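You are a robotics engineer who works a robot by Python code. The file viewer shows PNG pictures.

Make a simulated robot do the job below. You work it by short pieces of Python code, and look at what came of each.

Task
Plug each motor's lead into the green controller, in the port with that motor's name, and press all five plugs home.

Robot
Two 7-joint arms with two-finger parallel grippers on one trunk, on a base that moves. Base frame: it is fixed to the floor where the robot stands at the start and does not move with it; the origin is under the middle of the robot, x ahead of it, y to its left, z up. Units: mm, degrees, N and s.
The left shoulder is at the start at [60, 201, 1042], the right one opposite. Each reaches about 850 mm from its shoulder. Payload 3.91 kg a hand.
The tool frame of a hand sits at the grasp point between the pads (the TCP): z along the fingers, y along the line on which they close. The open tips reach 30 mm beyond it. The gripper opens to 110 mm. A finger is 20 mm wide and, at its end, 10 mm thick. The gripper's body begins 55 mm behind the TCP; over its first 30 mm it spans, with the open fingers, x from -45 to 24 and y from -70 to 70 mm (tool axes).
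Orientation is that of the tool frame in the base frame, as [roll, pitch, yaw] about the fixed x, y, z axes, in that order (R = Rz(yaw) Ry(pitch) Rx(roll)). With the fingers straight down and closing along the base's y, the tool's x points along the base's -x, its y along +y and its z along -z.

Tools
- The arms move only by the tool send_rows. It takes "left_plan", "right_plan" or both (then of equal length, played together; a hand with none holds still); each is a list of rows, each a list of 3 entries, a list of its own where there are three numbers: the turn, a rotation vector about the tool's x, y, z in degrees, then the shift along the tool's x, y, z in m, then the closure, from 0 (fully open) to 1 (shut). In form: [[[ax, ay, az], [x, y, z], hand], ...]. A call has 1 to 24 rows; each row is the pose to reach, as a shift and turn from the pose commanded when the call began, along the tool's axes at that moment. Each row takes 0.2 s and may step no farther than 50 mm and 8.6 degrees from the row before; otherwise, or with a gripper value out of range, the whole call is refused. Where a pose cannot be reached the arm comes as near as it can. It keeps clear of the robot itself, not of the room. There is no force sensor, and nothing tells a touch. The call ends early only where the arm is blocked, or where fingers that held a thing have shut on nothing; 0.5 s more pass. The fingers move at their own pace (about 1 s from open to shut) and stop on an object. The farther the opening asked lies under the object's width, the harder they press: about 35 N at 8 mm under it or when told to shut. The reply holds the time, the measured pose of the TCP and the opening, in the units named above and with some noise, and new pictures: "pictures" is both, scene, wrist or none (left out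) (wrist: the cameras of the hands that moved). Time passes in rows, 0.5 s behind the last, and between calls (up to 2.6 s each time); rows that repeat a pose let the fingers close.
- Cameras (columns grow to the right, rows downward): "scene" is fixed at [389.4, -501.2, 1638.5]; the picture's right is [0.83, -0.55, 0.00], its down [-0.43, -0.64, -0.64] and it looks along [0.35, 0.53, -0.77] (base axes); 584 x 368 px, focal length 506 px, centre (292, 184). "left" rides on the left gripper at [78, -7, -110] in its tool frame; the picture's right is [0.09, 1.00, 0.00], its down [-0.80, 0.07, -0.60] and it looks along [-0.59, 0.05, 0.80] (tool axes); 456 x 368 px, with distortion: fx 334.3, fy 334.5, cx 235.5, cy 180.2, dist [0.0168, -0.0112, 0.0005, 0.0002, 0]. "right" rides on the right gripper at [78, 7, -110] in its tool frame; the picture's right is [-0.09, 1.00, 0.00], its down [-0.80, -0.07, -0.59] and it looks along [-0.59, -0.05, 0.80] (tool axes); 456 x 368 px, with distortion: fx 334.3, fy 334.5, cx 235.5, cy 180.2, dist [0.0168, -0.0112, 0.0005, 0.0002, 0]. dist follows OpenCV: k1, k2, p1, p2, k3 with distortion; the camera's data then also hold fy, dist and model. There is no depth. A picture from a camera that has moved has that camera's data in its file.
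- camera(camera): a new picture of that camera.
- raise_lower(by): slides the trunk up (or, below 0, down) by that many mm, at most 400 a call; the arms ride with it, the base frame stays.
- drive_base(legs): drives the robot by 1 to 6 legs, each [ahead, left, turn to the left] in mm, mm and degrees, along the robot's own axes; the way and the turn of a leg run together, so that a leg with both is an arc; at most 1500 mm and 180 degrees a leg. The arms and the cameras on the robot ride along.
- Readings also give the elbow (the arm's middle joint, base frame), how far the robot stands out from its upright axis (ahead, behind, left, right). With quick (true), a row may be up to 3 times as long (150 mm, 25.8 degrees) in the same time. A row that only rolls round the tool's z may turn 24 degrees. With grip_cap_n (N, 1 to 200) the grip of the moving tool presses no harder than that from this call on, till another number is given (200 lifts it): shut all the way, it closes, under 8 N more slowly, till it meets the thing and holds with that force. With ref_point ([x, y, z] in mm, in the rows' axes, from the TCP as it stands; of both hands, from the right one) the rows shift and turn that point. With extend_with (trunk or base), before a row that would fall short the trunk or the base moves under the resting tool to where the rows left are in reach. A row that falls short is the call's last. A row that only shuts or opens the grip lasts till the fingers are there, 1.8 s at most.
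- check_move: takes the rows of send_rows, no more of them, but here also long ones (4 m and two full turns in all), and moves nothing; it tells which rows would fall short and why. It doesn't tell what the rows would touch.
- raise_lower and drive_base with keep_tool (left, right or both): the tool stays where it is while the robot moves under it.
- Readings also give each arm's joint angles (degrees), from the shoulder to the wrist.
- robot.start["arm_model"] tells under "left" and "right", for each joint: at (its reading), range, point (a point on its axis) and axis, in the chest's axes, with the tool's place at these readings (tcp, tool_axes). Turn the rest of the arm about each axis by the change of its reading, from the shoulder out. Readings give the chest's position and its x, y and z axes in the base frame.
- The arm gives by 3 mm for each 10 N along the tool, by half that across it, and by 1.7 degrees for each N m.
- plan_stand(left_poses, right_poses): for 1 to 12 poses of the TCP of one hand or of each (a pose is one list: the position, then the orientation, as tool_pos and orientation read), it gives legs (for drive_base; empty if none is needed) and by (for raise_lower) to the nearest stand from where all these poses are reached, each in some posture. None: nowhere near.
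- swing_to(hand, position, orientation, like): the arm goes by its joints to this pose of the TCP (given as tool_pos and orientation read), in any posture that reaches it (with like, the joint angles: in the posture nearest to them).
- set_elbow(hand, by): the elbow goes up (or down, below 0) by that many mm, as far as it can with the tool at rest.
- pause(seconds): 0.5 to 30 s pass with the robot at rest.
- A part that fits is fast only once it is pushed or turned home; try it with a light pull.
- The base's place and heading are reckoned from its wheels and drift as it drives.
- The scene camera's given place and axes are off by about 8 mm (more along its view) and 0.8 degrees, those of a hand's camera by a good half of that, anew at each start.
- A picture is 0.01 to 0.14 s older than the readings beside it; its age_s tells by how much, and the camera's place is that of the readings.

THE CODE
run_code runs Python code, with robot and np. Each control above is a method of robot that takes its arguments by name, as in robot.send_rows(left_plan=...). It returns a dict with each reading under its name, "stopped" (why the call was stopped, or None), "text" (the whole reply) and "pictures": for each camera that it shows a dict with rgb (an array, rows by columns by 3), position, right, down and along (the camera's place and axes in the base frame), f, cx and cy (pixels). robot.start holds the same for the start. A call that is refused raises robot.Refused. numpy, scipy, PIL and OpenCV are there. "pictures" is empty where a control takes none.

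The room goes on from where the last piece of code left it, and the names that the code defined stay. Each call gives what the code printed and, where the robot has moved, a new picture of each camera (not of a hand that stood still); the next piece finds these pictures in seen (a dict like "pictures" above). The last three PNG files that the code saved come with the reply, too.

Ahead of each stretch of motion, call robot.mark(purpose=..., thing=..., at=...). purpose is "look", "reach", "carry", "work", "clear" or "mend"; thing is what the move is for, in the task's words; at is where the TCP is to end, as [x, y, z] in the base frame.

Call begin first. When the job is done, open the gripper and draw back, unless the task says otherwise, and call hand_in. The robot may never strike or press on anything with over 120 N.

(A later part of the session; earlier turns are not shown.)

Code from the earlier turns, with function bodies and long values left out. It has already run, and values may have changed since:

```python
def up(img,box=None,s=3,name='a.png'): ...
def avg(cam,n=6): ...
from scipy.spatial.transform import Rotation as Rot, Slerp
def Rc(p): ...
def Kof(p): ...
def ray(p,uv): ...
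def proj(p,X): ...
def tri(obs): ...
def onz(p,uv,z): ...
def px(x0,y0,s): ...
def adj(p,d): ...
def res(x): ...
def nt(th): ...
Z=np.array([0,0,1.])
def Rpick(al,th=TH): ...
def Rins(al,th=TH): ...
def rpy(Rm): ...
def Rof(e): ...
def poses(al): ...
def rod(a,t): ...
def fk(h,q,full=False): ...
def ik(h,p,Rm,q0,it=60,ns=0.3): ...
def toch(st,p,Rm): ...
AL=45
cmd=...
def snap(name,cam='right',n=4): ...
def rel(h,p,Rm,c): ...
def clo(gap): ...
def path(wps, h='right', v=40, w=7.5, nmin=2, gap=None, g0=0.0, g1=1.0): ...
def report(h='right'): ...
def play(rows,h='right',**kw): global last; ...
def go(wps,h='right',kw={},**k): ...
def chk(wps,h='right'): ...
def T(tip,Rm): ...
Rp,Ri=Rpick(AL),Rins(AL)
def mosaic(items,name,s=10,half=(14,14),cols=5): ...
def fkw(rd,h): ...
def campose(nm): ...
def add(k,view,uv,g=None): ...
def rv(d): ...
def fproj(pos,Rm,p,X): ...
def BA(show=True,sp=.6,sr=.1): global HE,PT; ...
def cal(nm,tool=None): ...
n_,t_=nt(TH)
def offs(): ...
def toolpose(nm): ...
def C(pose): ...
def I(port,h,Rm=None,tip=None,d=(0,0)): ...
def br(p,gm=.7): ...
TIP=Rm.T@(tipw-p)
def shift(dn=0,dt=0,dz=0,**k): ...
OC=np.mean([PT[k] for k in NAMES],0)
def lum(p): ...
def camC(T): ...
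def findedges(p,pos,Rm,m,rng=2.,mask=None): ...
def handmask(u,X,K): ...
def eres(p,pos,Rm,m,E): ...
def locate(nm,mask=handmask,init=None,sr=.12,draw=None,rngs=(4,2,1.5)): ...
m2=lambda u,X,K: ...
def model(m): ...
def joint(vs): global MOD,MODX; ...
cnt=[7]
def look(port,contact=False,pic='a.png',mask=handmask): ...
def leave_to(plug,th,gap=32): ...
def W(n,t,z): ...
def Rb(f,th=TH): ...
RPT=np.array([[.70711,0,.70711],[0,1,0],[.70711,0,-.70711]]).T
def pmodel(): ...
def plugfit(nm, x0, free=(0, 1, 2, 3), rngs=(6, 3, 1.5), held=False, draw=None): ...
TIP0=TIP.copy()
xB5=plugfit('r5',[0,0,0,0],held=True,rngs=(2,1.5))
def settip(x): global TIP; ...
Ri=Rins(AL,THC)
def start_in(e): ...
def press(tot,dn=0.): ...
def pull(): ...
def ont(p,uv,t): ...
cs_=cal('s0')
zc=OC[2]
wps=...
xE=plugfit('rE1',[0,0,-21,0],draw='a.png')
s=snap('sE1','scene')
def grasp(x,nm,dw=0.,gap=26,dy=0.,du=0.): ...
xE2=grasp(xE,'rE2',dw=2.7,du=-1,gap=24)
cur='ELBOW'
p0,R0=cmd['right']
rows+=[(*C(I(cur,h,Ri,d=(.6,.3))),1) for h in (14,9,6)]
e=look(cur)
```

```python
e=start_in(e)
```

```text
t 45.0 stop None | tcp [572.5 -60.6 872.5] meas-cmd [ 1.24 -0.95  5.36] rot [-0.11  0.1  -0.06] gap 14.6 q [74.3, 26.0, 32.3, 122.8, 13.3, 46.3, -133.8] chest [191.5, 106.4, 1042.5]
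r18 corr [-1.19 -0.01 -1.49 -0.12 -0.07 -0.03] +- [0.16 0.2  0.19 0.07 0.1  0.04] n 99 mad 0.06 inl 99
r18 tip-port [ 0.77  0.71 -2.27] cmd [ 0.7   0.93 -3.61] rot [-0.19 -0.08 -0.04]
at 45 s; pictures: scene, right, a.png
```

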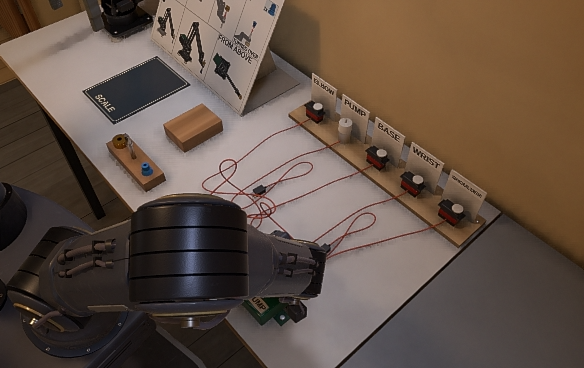

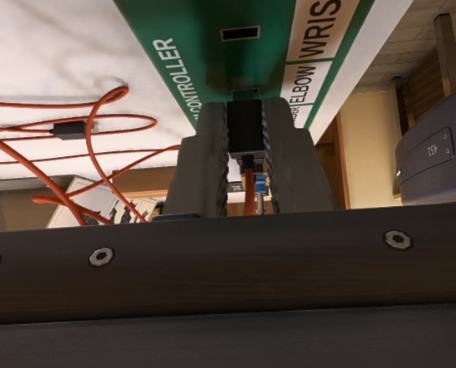

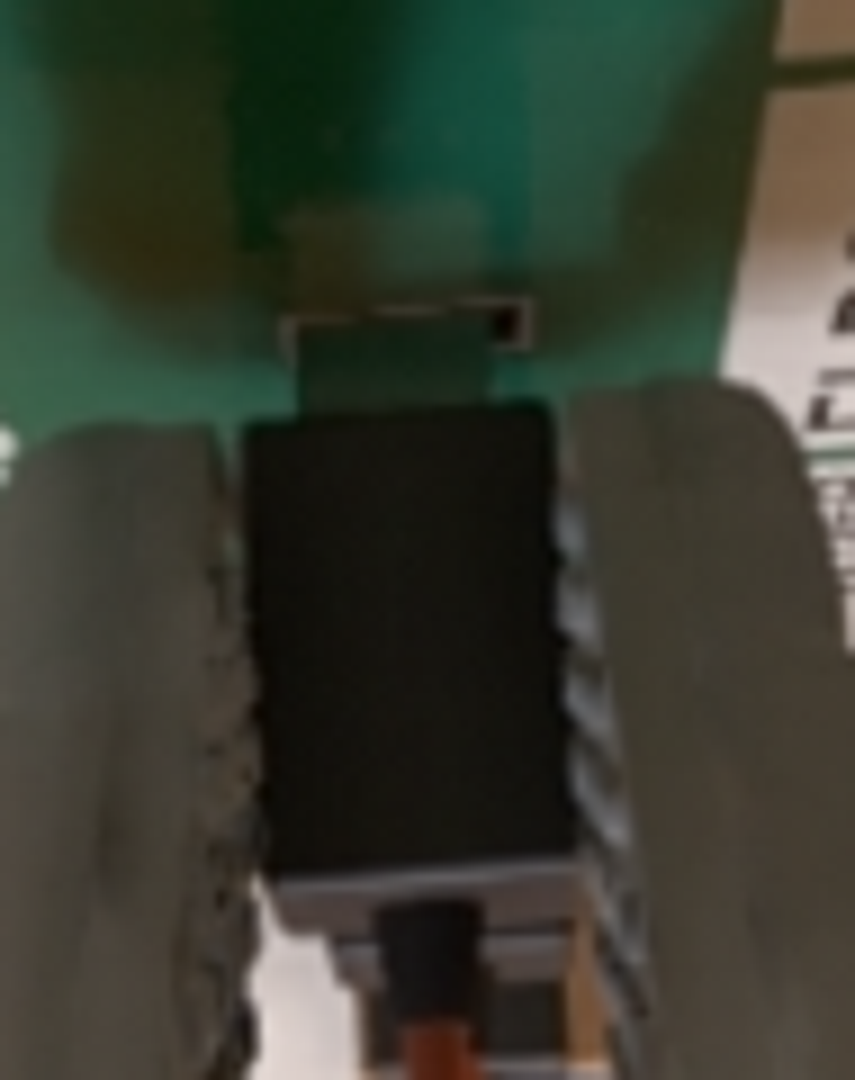

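```python
e=press(10.3,-.5)
if e[2]<-8.2: e=pull()
plugfit('r%d'%cnt[0],xE2,held=True,rngs=(3,1.5))
```

```text
t 46.0 stop None | tcp [571.  -60.7 863.9] meas-cmd [ 0.39 -1.96  7.06] rot [0.67 0.3  0.21] gap 14.6 q [74.6, 27.8, 31.9, 122.3, 12.9, 46.1, -134.6] chest [190.5, 107.8, 1041.6]
r19 corr [-0.66 -0.14 -0.5  -0.11 -0.04 -0.12] +- [0.13 0.16 0.15 0.06 0.09 0.04] n 93 mad 0.05 inl 93
r19 tip-port [-0.21  0.77 -8.51] cmd [  0.2    1.93 -13.91] rot [ 0.64 -0.1   0.14]
t 46.7 stop None | tcp [571.  -60.4 864.3] meas-cmd [ 0.26 -0.87  0.05] rot [0.08 0.2  0.01] gap 14.6 q [74.3, 27.0, 31.9, 122.7, 12.8, 45.8, -134.1] chest [191.6, 107.7, 1041.7]
r20 corr [-0.8  -0.21  0.22 -0.05 -0.03 -0.04] +- [0.14 0.19 0.15 0.06 0.1  0.04] n 90 mad 0.05 inl 90
r20 tip-port [-0.22  0.71 -8.48] cmd [ 0.2   1.13 -6.5 ] rot [ 0.01 -0.04  0.09]
r20 plug du,dy,dw,yaw [-1.31  0.59 -2.44  0.08] mad 0.26
at 47 s; pictures: scene, right, a.png
```

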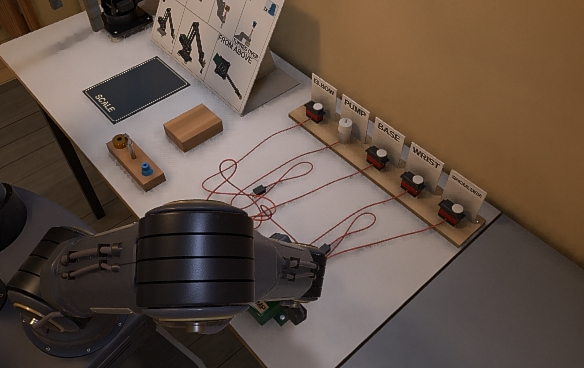

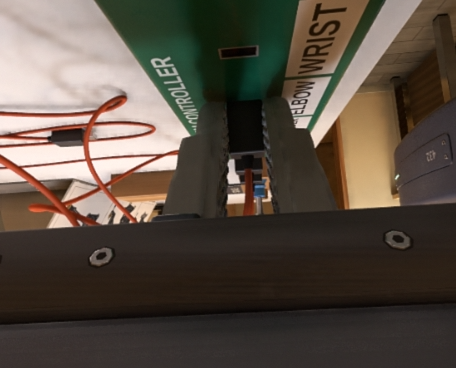

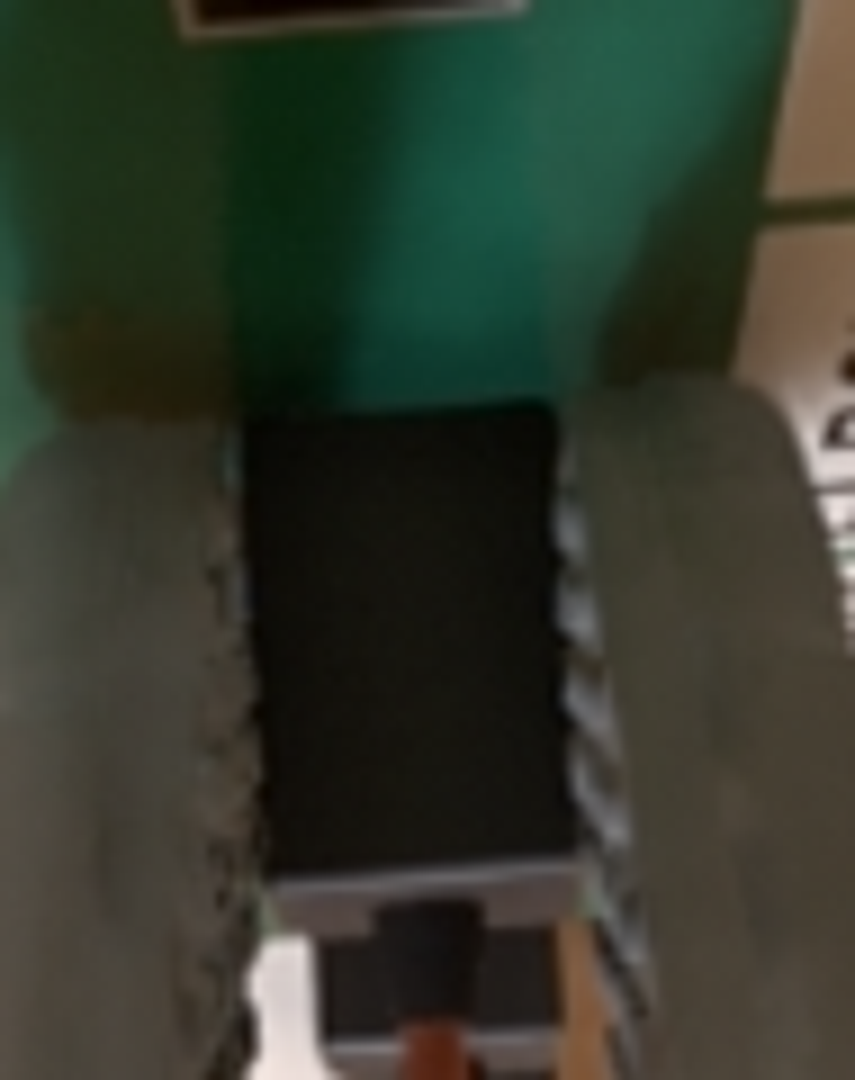

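```python
leave_to('plugW',11)
robot.mark(purpose='reach',thing='WRIST motor plug',at=[float(v) for v in T(PT['plugW'],Rp)[0]])
wps=[C(T(W(8,-62,zc+72),Rb(.15,11))),C(T(W(75,-85,zc+85),Rb(.55,11))),C(T(W(138,-82,zc+50),Rb(.9,11))),C(T(PT['plugW']+21*Z+1*n_,Rpick(AL,11)))]
rows=path(wps); print(len(rows)); chk(rows[:24])
play(rows)
p=snap('rW1'); xW=plugfit('rW1',[0,0,-22,0],draw='a.png')
s=snap('sW1','scene'); up(br(s,.8),(170,120,400,340),5,'b.png')
```

```text
t 48.1 stop None | tcp [576.3 -86.4 890.2] meas-cmd [ 1.78 -2.41  2.89] rot [-0.23  0.22 -0.02] gap 31.6 q [77.1, 22.5, 32.2, 119.6, 13.5, 53.7, -135.0] chest [191.5, 107.4, 1042.1]
18
every row is in reach
t 52.2 stop None | tcp [745.3 -88.9 852.9] meas-cmd [ 1.55 -0.78  1.29] rot [ 0.15  0.42 -0.08] gap 31.6 q [23.8, 59.7, 6.5, 57.7, -26.6, 103.6, 2.4] chest [193.6, 108.4, 1042.1]
rW1 plug du,dy,dw,yaw [  1.31   1.86 -22.94   1.1 ] mad 0.08
at 52 s; pictures: scene, right, c.png, a.png, b.png
```

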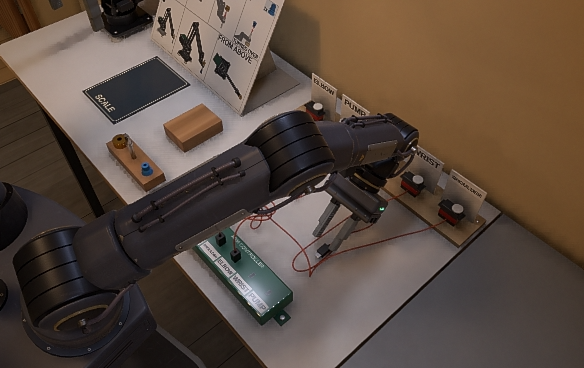

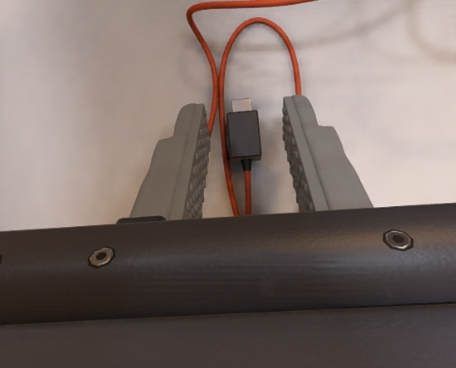

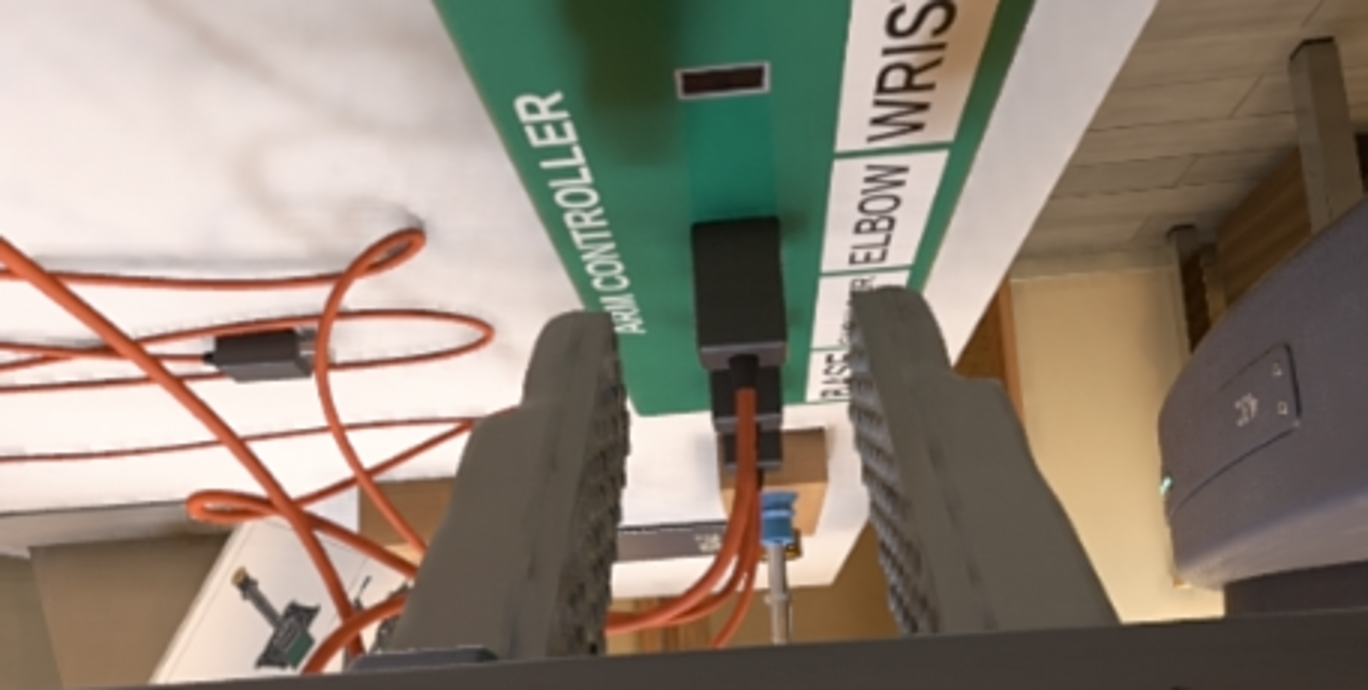

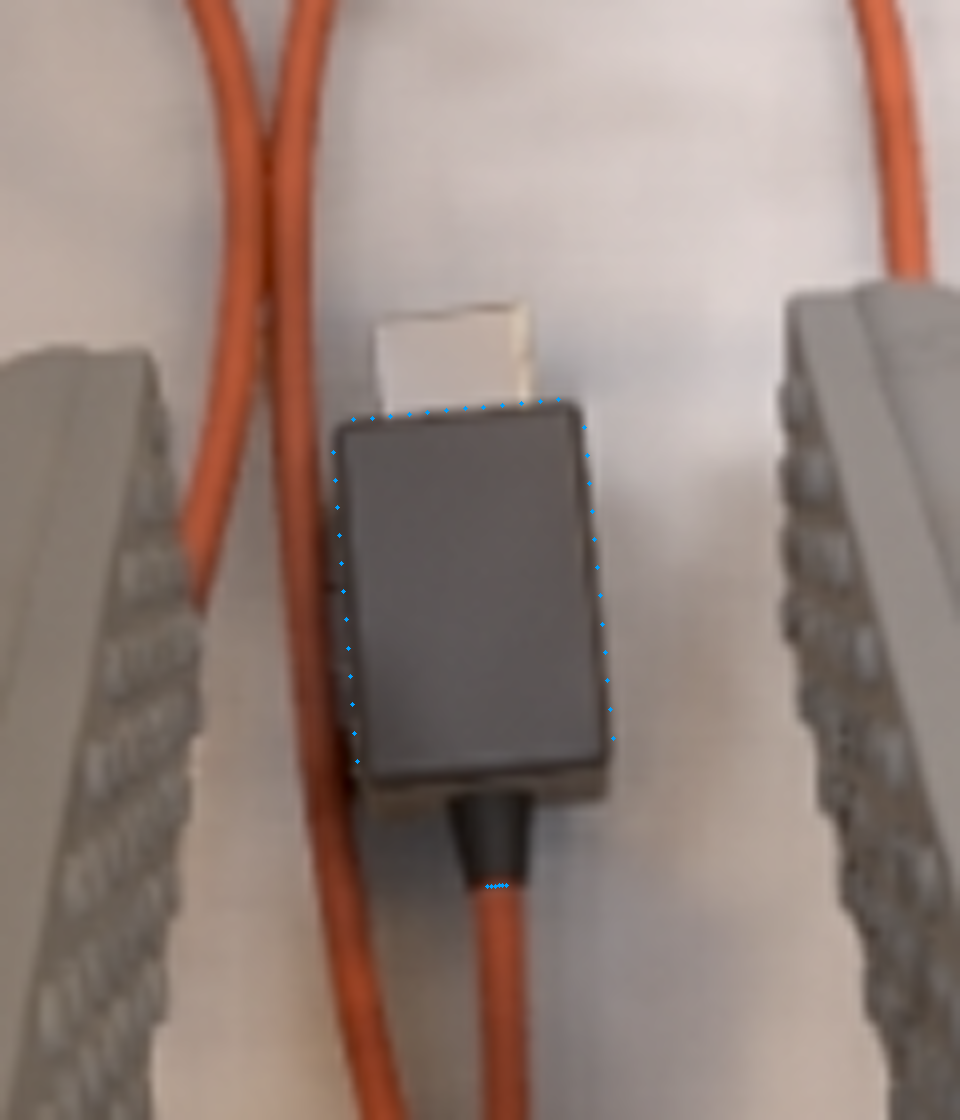

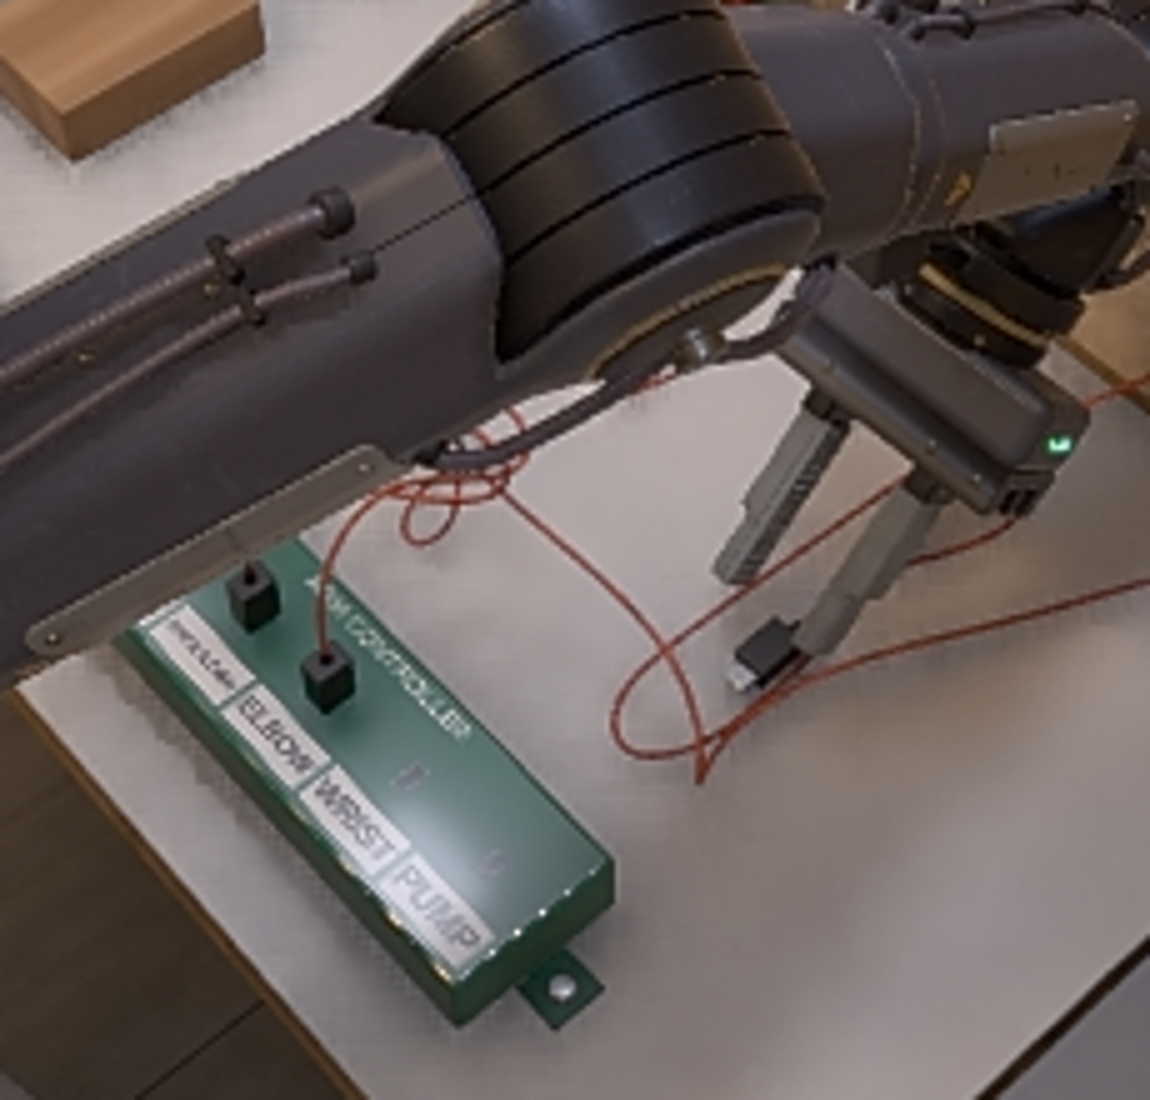

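```python
xW2=grasp(xW,'rW2',dw=2.9,du=-1,gap=24)
```

```text
t 53.8 stop None | tcp [741.3 -90.3 833.6] meas-cmd [-0.21 -0.87  3.04] rot [-0.05  0.28 -0.26] gap 14.9 q [24.8, 61.8, 7.7, 58.1, -29.0, 101.6, 2.3] chest [193.5, 108.4, 1042.4]
rW2 plug du,dy,dw,yaw [-1.15  0.5  -1.9  -0.7 ] mad 0.52
rW2 plug du,dy,dw,yaw [-1.16  0.67 -1.91  0.83] mad 0.20
at 54 s; pictures: scene, right, a.png
```

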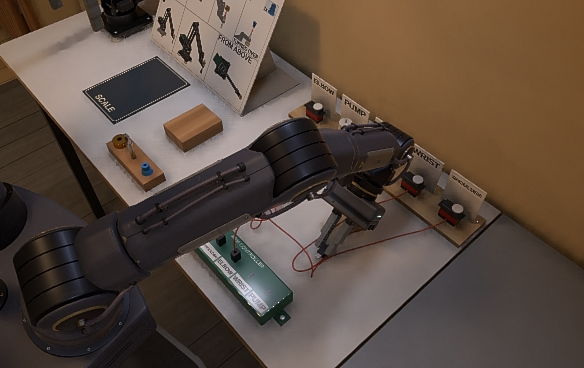

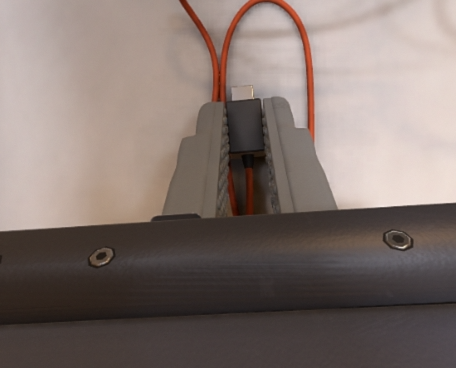

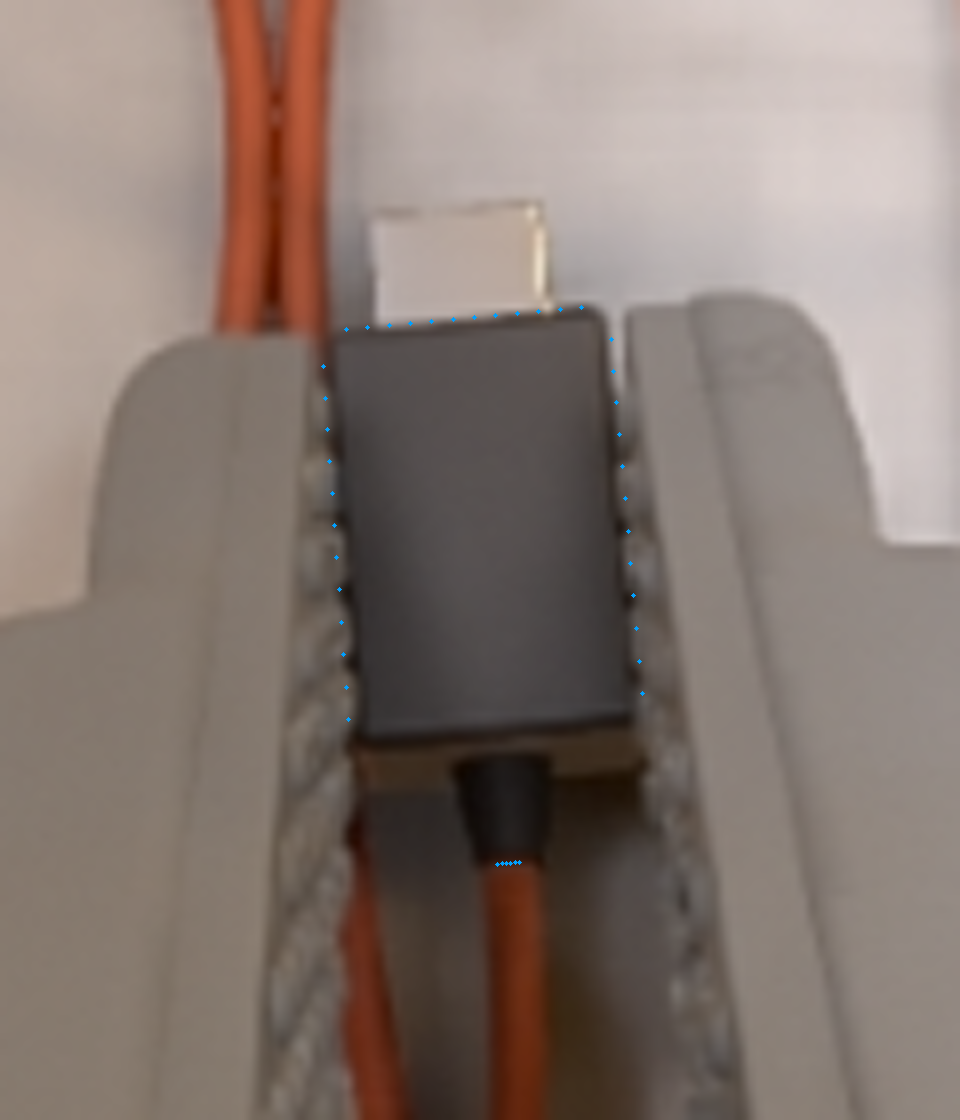

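```python
cur='WRIST'; settip(xW2)
robot.mark(purpose='carry',thing='WRIST motor plug',at=[float(v) for v in I(cur,0)[0]])
p0,R0=cmd['right']
play([(p0+12*Z,R0,1),(p0+38*Z-4*n_,R0,1)])
p=snap('rW3'); xW3=plugfit('rW3',xW2,held=True,rngs=(2,1.5),draw='a.png')
```

```text
TIP [ 8.53  0.01 46.95]
t 55.1 stop None | tcp [737.  -89.9 869.5] meas-cmd [-0.56  0.16  0.94] rot [-0.05  0.28 -0.16] gap 14.9 q [23.9, 56.9, 7.9, 60.7, -28.0, 104.0, 2.5] chest [193.5, 108.4, 1042.4]
rW3 plug du,dy,dw,yaw [-1.16  0.65 -1.9   0.95] mad 0.19
at 55 s; pictures: scene, right, a.png
```

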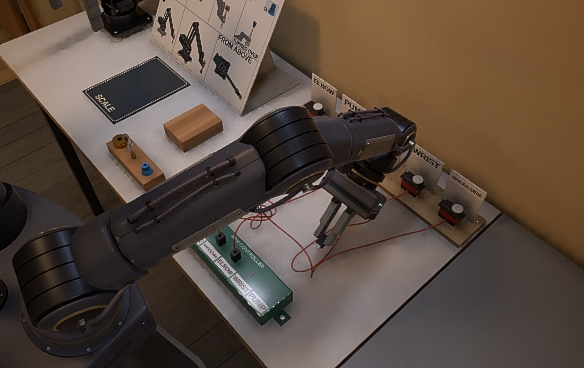

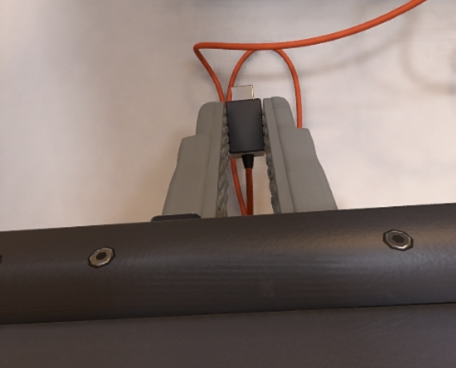

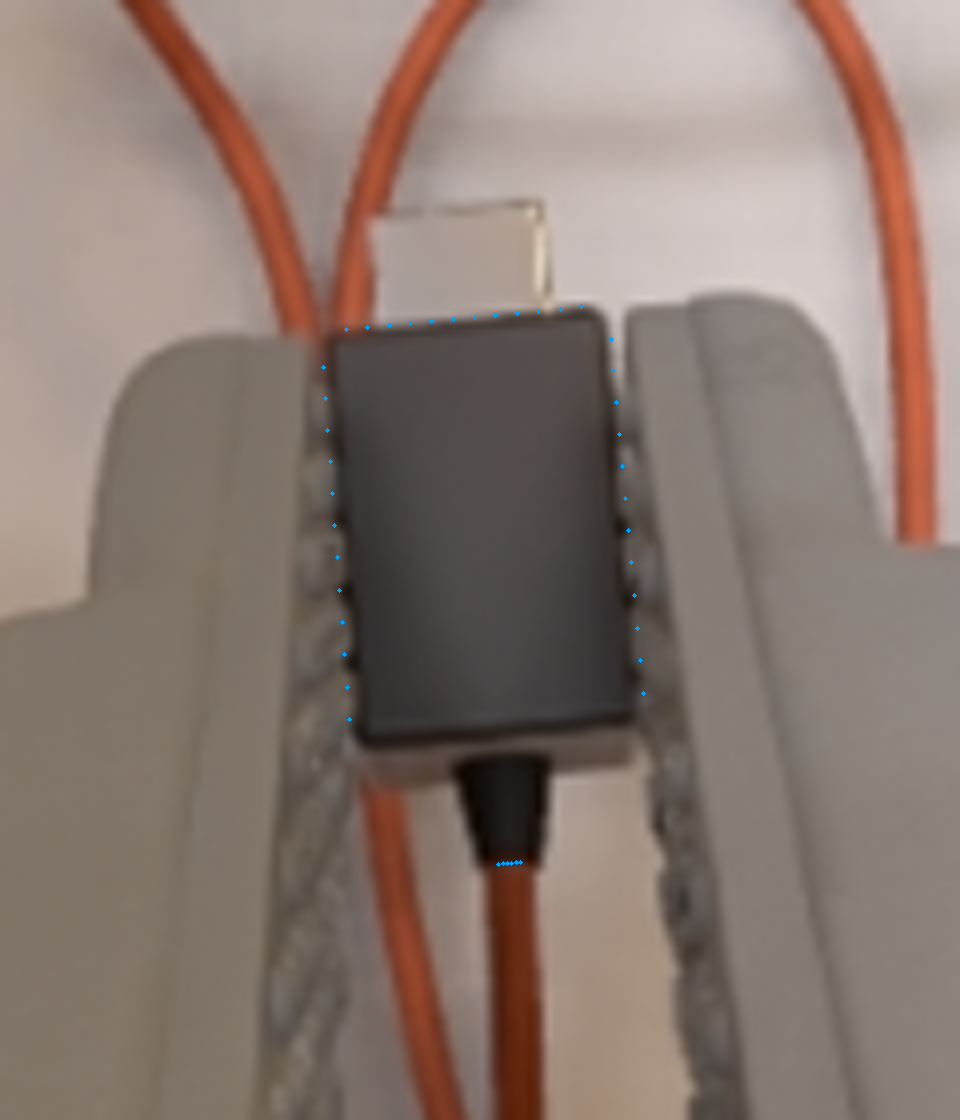

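```python
RPT=Rot.from_matrix(RPT).as_matrix()
def settip(x):
    global TIP
    d=x[:3]-xB5[:3]; d[1]=d[1]+20*np.radians(x[3]-xB5[3])*.85
    TIP=TIP0+RPT@d; print('TIP',TIP)
    return Ri@RPT@rv([0,0,-(x[3]+.2)])@RPT.T
Rw=settip(xW3)
rows=path([C(T(W(105,-82,zc+75),Rb(.68,12))),C(T(W(25,-62,zc+80),Rb(.24,12))),C(I(cur,24,Rw,d=(.4,.5)))])
rows+=[(*C(I(cur,h,Rw,d=(.4,.6))),1) for h in (14,8,5)]
print(len(rows)); play(rows)
e=look(cur); plugfit('r%d'%cnt[0],xW3,held=True,rngs=(3,1.5))
```

```text
TIP [ 8.54 -0.22 46.94]
20
t 59.3 stop None | tcp [ 577.9 -107.2  877.6] meas-cmd [-0.59 -1.29  1.36] rot [-0.08 -0.06 -0.07] gap 14.8 q [80.2, 25.3, 32.9, 116.7, 10.1, 55.3, -134.5] chest [192.7, 108.0, 1040.0]
r22 corr [-1.54  0.12 -0.02 -0.12 -0.09 -0.11] +- [0.16 0.17 0.22 0.06 0.09 0.04] n 119 mad 0.05 inl 116
r22 tip-port [-1.33  0.28  4.68] cmd [0.35 0.51 5.  ] rot [-0.16  0.97 -0.08]
r22 plug du,dy,dw,yaw [-0.94  0.6  -2.54  0.38] mad 0.23
at 59 s; pictures: scene, right, a.png
```

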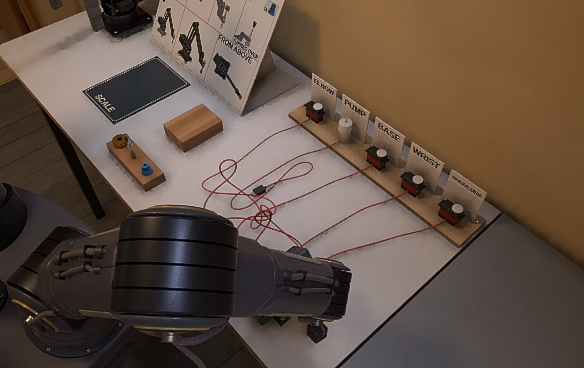

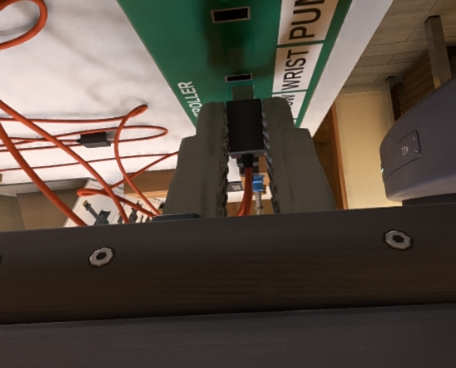

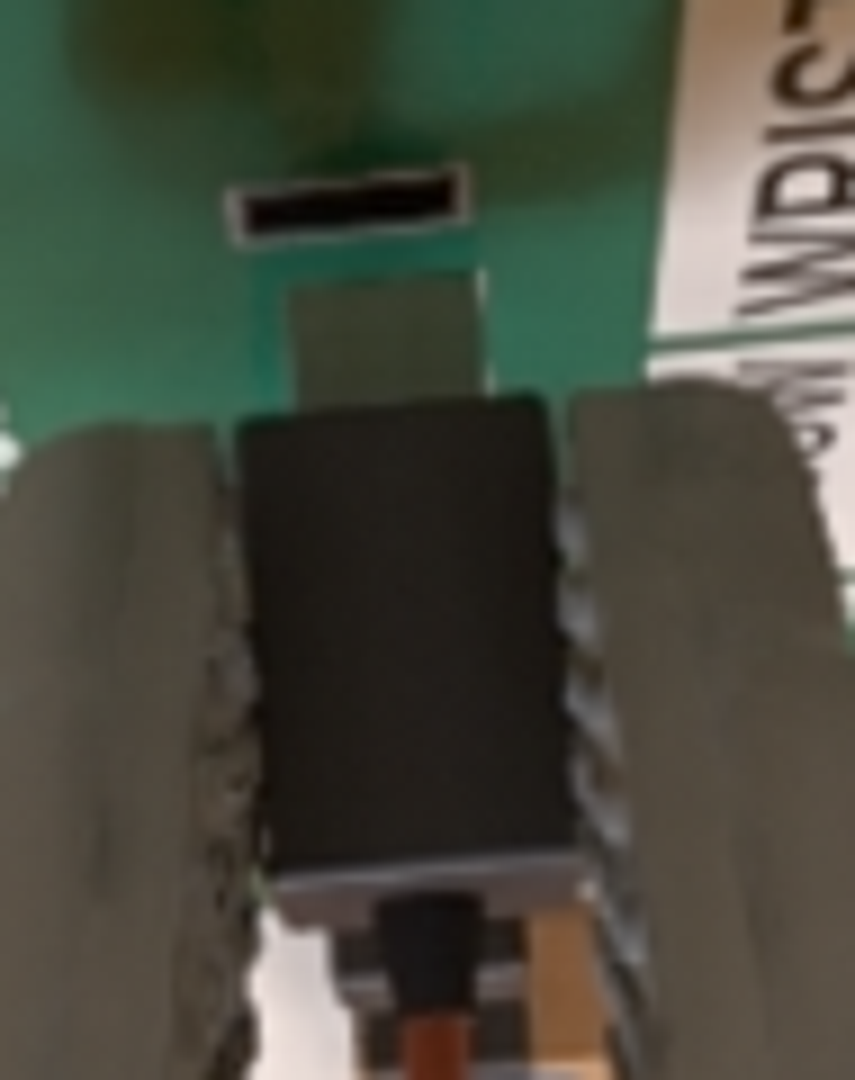

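```python
e=start_in(e+[.35,0,0])
```

```text
t 60.5 stop None | tcp [ 578.9 -106.5  870.7] meas-cmd [-0.43 -0.92  2.35] rot [ 0.22 -0.02 -0.07] gap 14.8 q [79.8, 27.0, 32.5, 116.3, 9.5, 54.6, -134.6] chest [192.5, 108.2, 1040.0]
r23 corr [-0.8   0.61 -0.55 -0.05 -0.04 -0.04] +- [0.16 0.18 0.19 0.07 0.1  0.04] n 100 mad 0.06 inl 100
r23 tip-port [-0.    0.81 -2.25] cmd [ 1.22  0.71 -2.88] rot [ 0.2   0.84 -0.04]
at 60 s; pictures: scene, right, a.png
```

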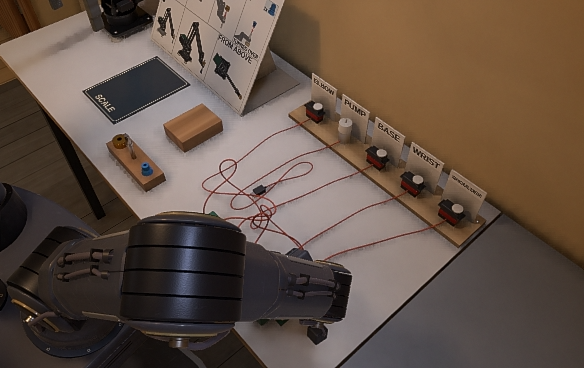

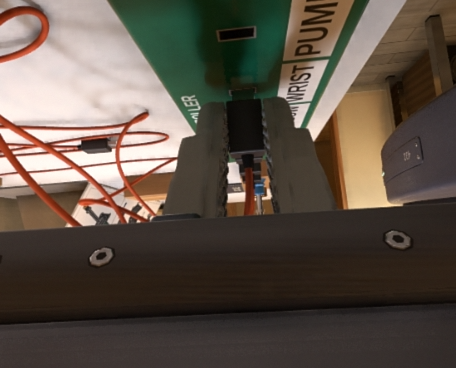

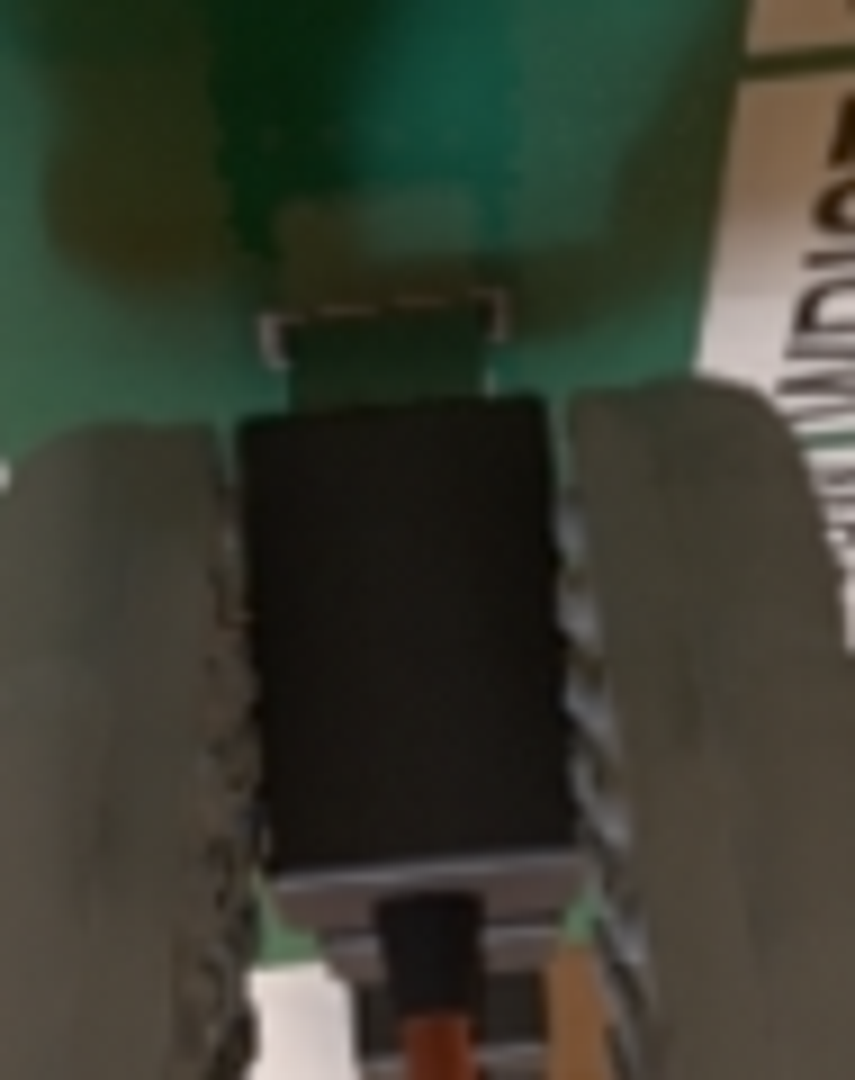

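```python
e=press(10.3,0)
if e[2]<-8.2: e=pull()
plugfit('r%d'%cnt[0],xW3,held=True,rngs=(3,1.5))
s=snap('sW3','scene'); up(br(s,.8),(190,130,340,260),8,'b.png')
```

```text
t 61.6 stop None | tcp [ 579.  -107.3  864.1] meas-cmd [-0.17 -2.7   6.05] rot [ 0.63 -0.1   0.18] gap 14.8 q [79.7, 28.4, 32.2, 115.9, 9.1, 53.9, -135.0] chest [190.1, 108.0, 1041.9]
r24 corr [-0.25 -0.2   0.16 -0.13 -0.05 -0.13] +- [0.14 0.2  0.16 0.06 0.1  0.05] n 91 mad 0.06 inl 91
r24 tip-port [ 0.24  0.88 -8.57] cmd [  1.22   1.71 -13.18] rot [0.49 0.73 0.12]
t 62.2 stop None | tcp [ 579.1 -107.1  864.3] meas-cmd [-0.2  -1.71 -0.44] rot [ 0.02 -0.04  0.03] gap 14.8 q [79.5, 28.0, 32.2, 116.1, 8.9, 53.8, -134.5] chest [190.5, 107.9, 1041.4]
r25 corr [-0.42 -0.1  -0.25 -0.05 -0.02 -0.03] +- [0.14 0.19 0.15 0.06 0.1  0.04] n 91 mad 0.05 inl 91
r25 tip-port [ 0.25  0.74 -8.51] cmd [ 1.22  0.91 -6.5 ] rot [-0.04  0.97  0.14]
r25 plug du,dy,dw,yaw [-0.86  0.62 -2.73  0.46] mad 0.29
at 62 s; pictures: scene, right, a.png, b.png
```

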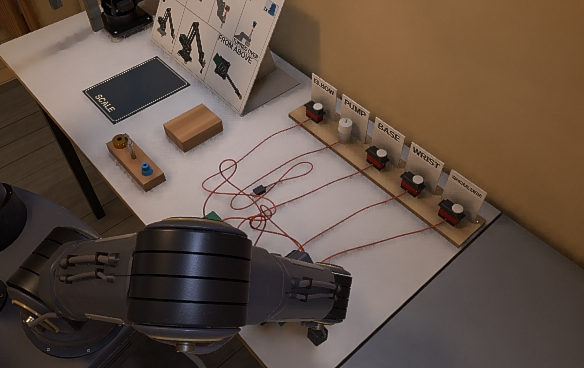

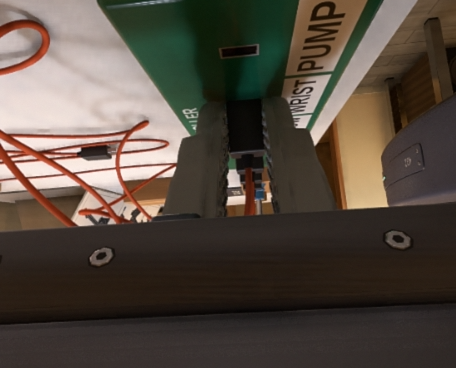

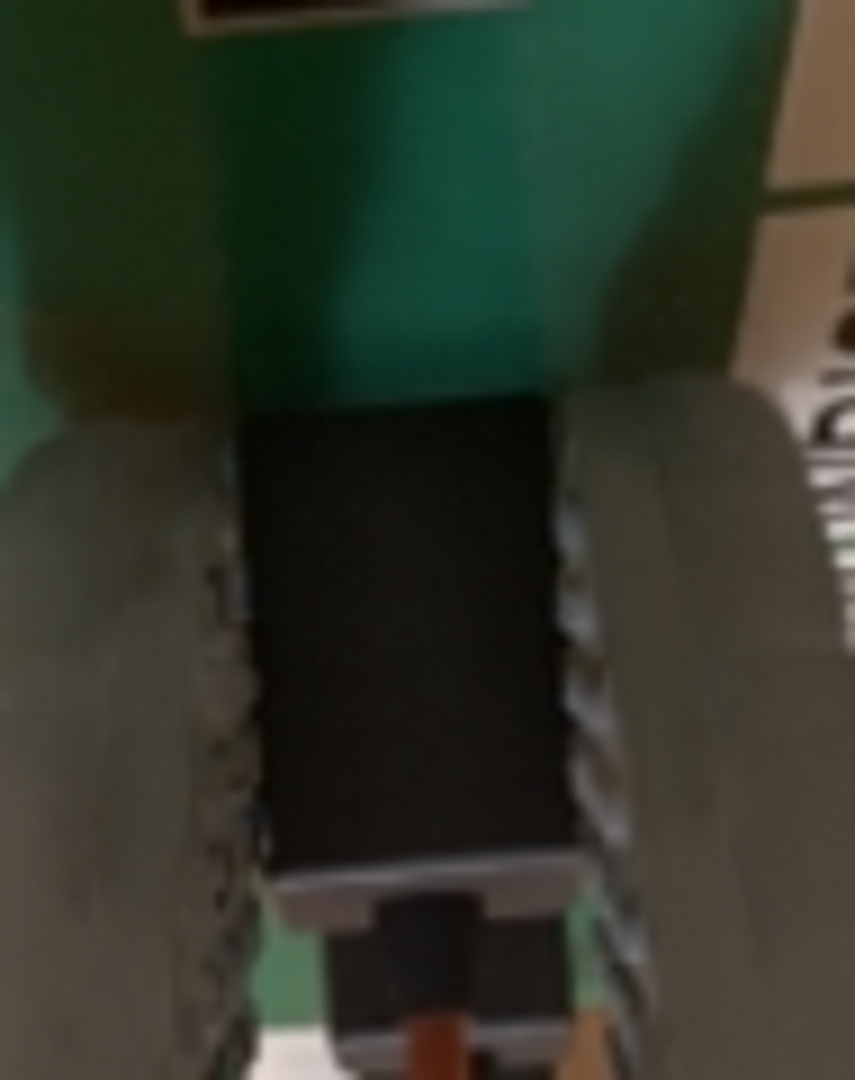

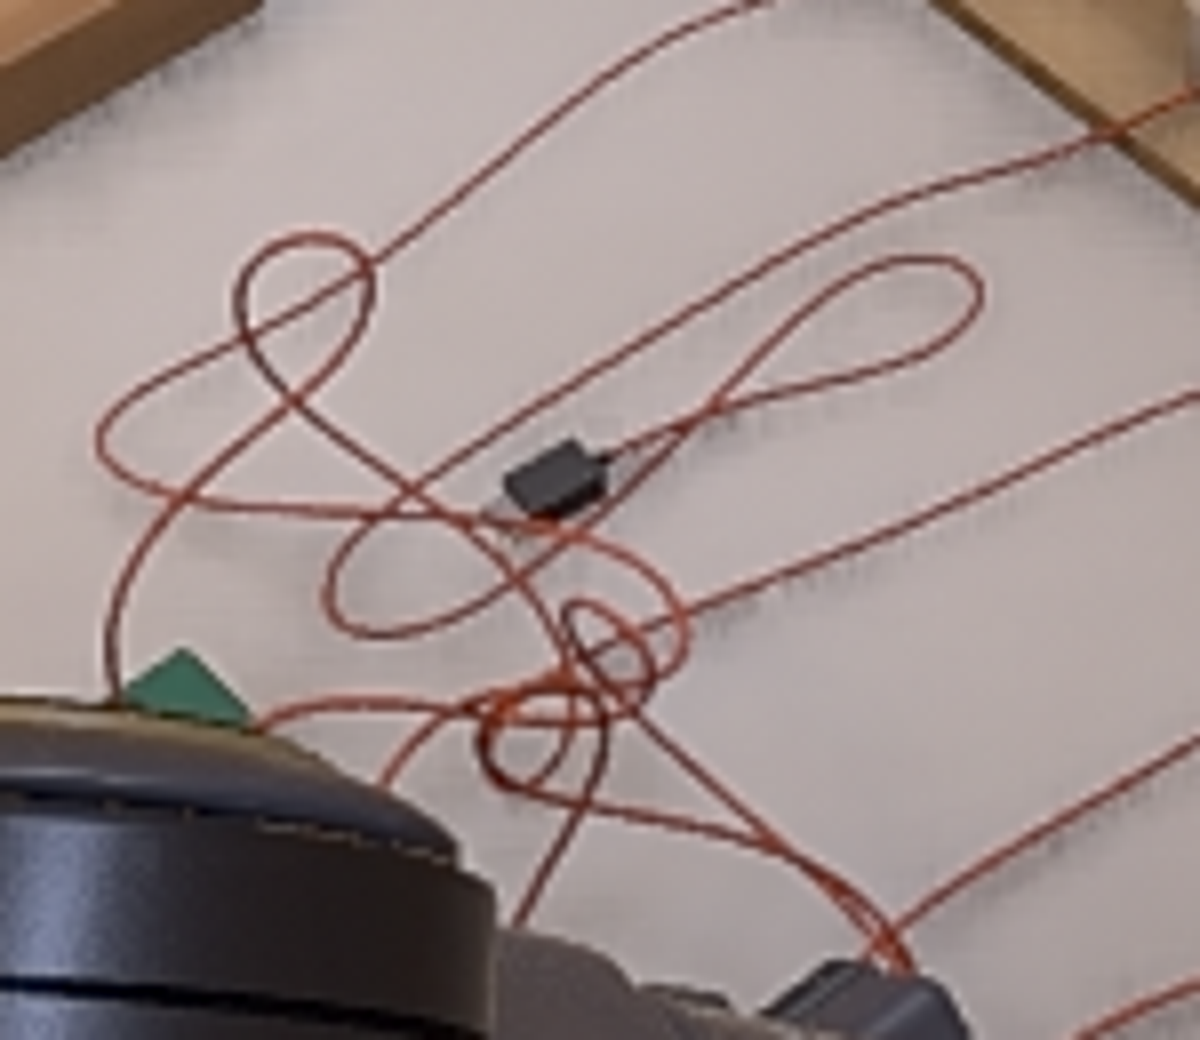

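```python
e8=px(190,130,8)
for t in (-80,-46,-10): print('W',ont(cs_,e8(550,688),t))
for t in (0,30,60): print('E',ont(cs_,e8(688,630),t),'S',ont(cs_,e8(580,603),t))
for t in (100,130,160): print('B',ont(cs_,e8(310,238),t))
leave_to('plugP',9)
```

```text
W [  0.93 -80.   214.97]
W [ 25.12 -46.   157.97]
W [ 50.72 -10.    97.6 ]
E [97.39  0.   67.15] S [ 67.63   0.   103.22]
E [121.48  30.    15.9 ] S [89.64 30.   54.48]
E [145.57  60.   -35.36] S [111.66  60.     5.74]
B [ 73.54 100.   134.31]
B [ 91.75 130.    96.51]
B [109.95 160.    58.71]
t 63.9 stop None | tcp [ 584.6 -131.4  889.3] meas-cmd [ 1.02 -1.64  1.51] rot [0.1  0.11 0.27] gap 32.0 q [81.6, 24.5, 32.4, 112.5, 9.6, 61.0, -135.4] chest [191.8, 107.3, 1040.3]
at 64 s; pictures: scene, right, c.png
```

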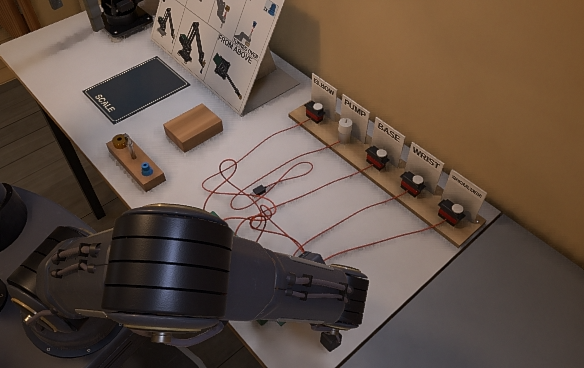

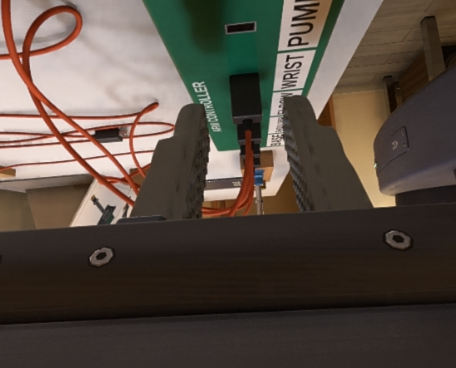

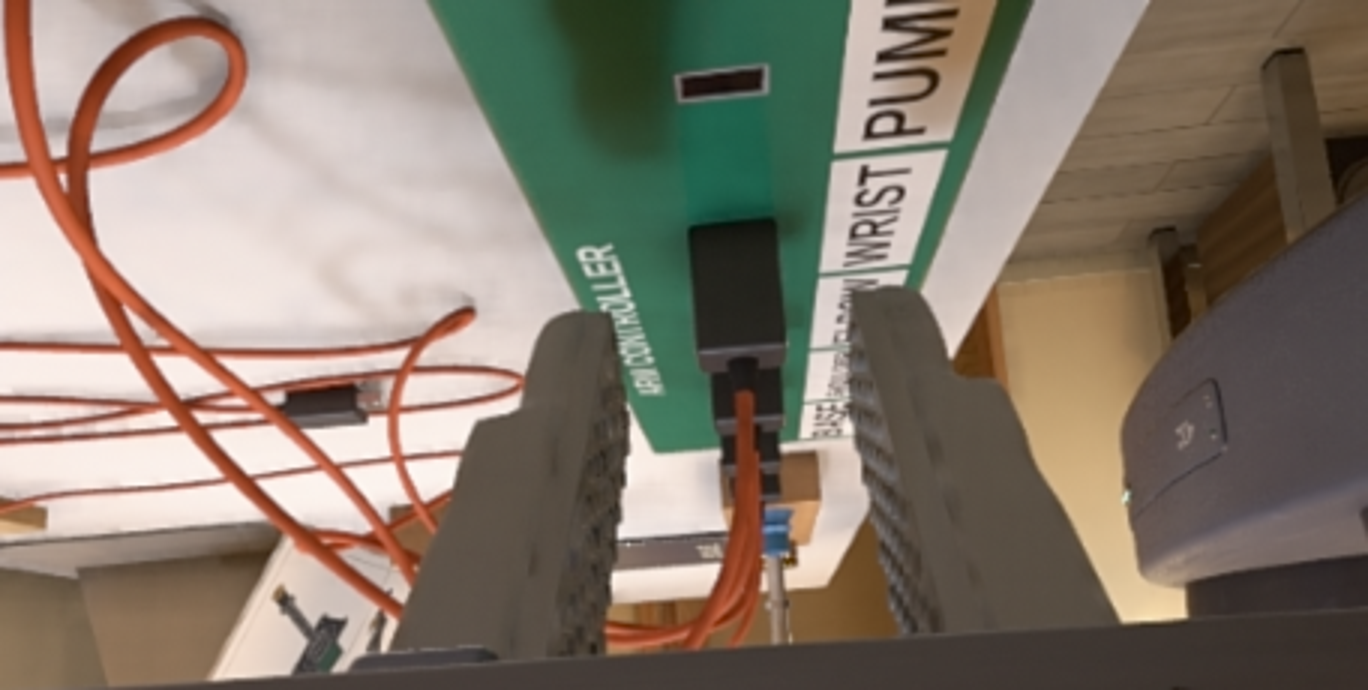

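```python
robot.mark(purpose='reach',thing='PUMP motor plug',at=[float(v) for v in T(PT['plugP'],Rp)[0]])
wps=[C(T(W(6,-108,zc+80),Rb(.12,5))),C(T(W(85,-95,zc+115),Rb(.42,5))),C(T(W(160,-5,zc+110),Rb(.7,5))),C(T(W(172,100,zc+60),Rb(.92,5))),C(T(PT['plugP']+20*Z+1*n_-1*t_,Rpick(AL,5)))]
rows=path(wps); print(len(rows)); chk(rows[:24])
play(rows)
p=snap('rP1'); xP=plugfit('rP1',[0,0,-22,0],draw='a.png')
```

```text
18
every row is in reach
t 68.0 stop None | tcp [714.7 103.5 850.8] meas-cmd [-0.06  0.42  0.19] rot [-0.17  0.27  0.08] gap 32.0 q [9.8, 66.4, 13.0, 57.8, -16.0, 100.3, 26.9] chest [192.5, 108.3, 1042.3]
rP1 plug du,dy,dw,yaw [  0.87   0.82 -21.18  -1.3 ] mad 0.06
at 68 s; pictures: scene, right, a.png
```

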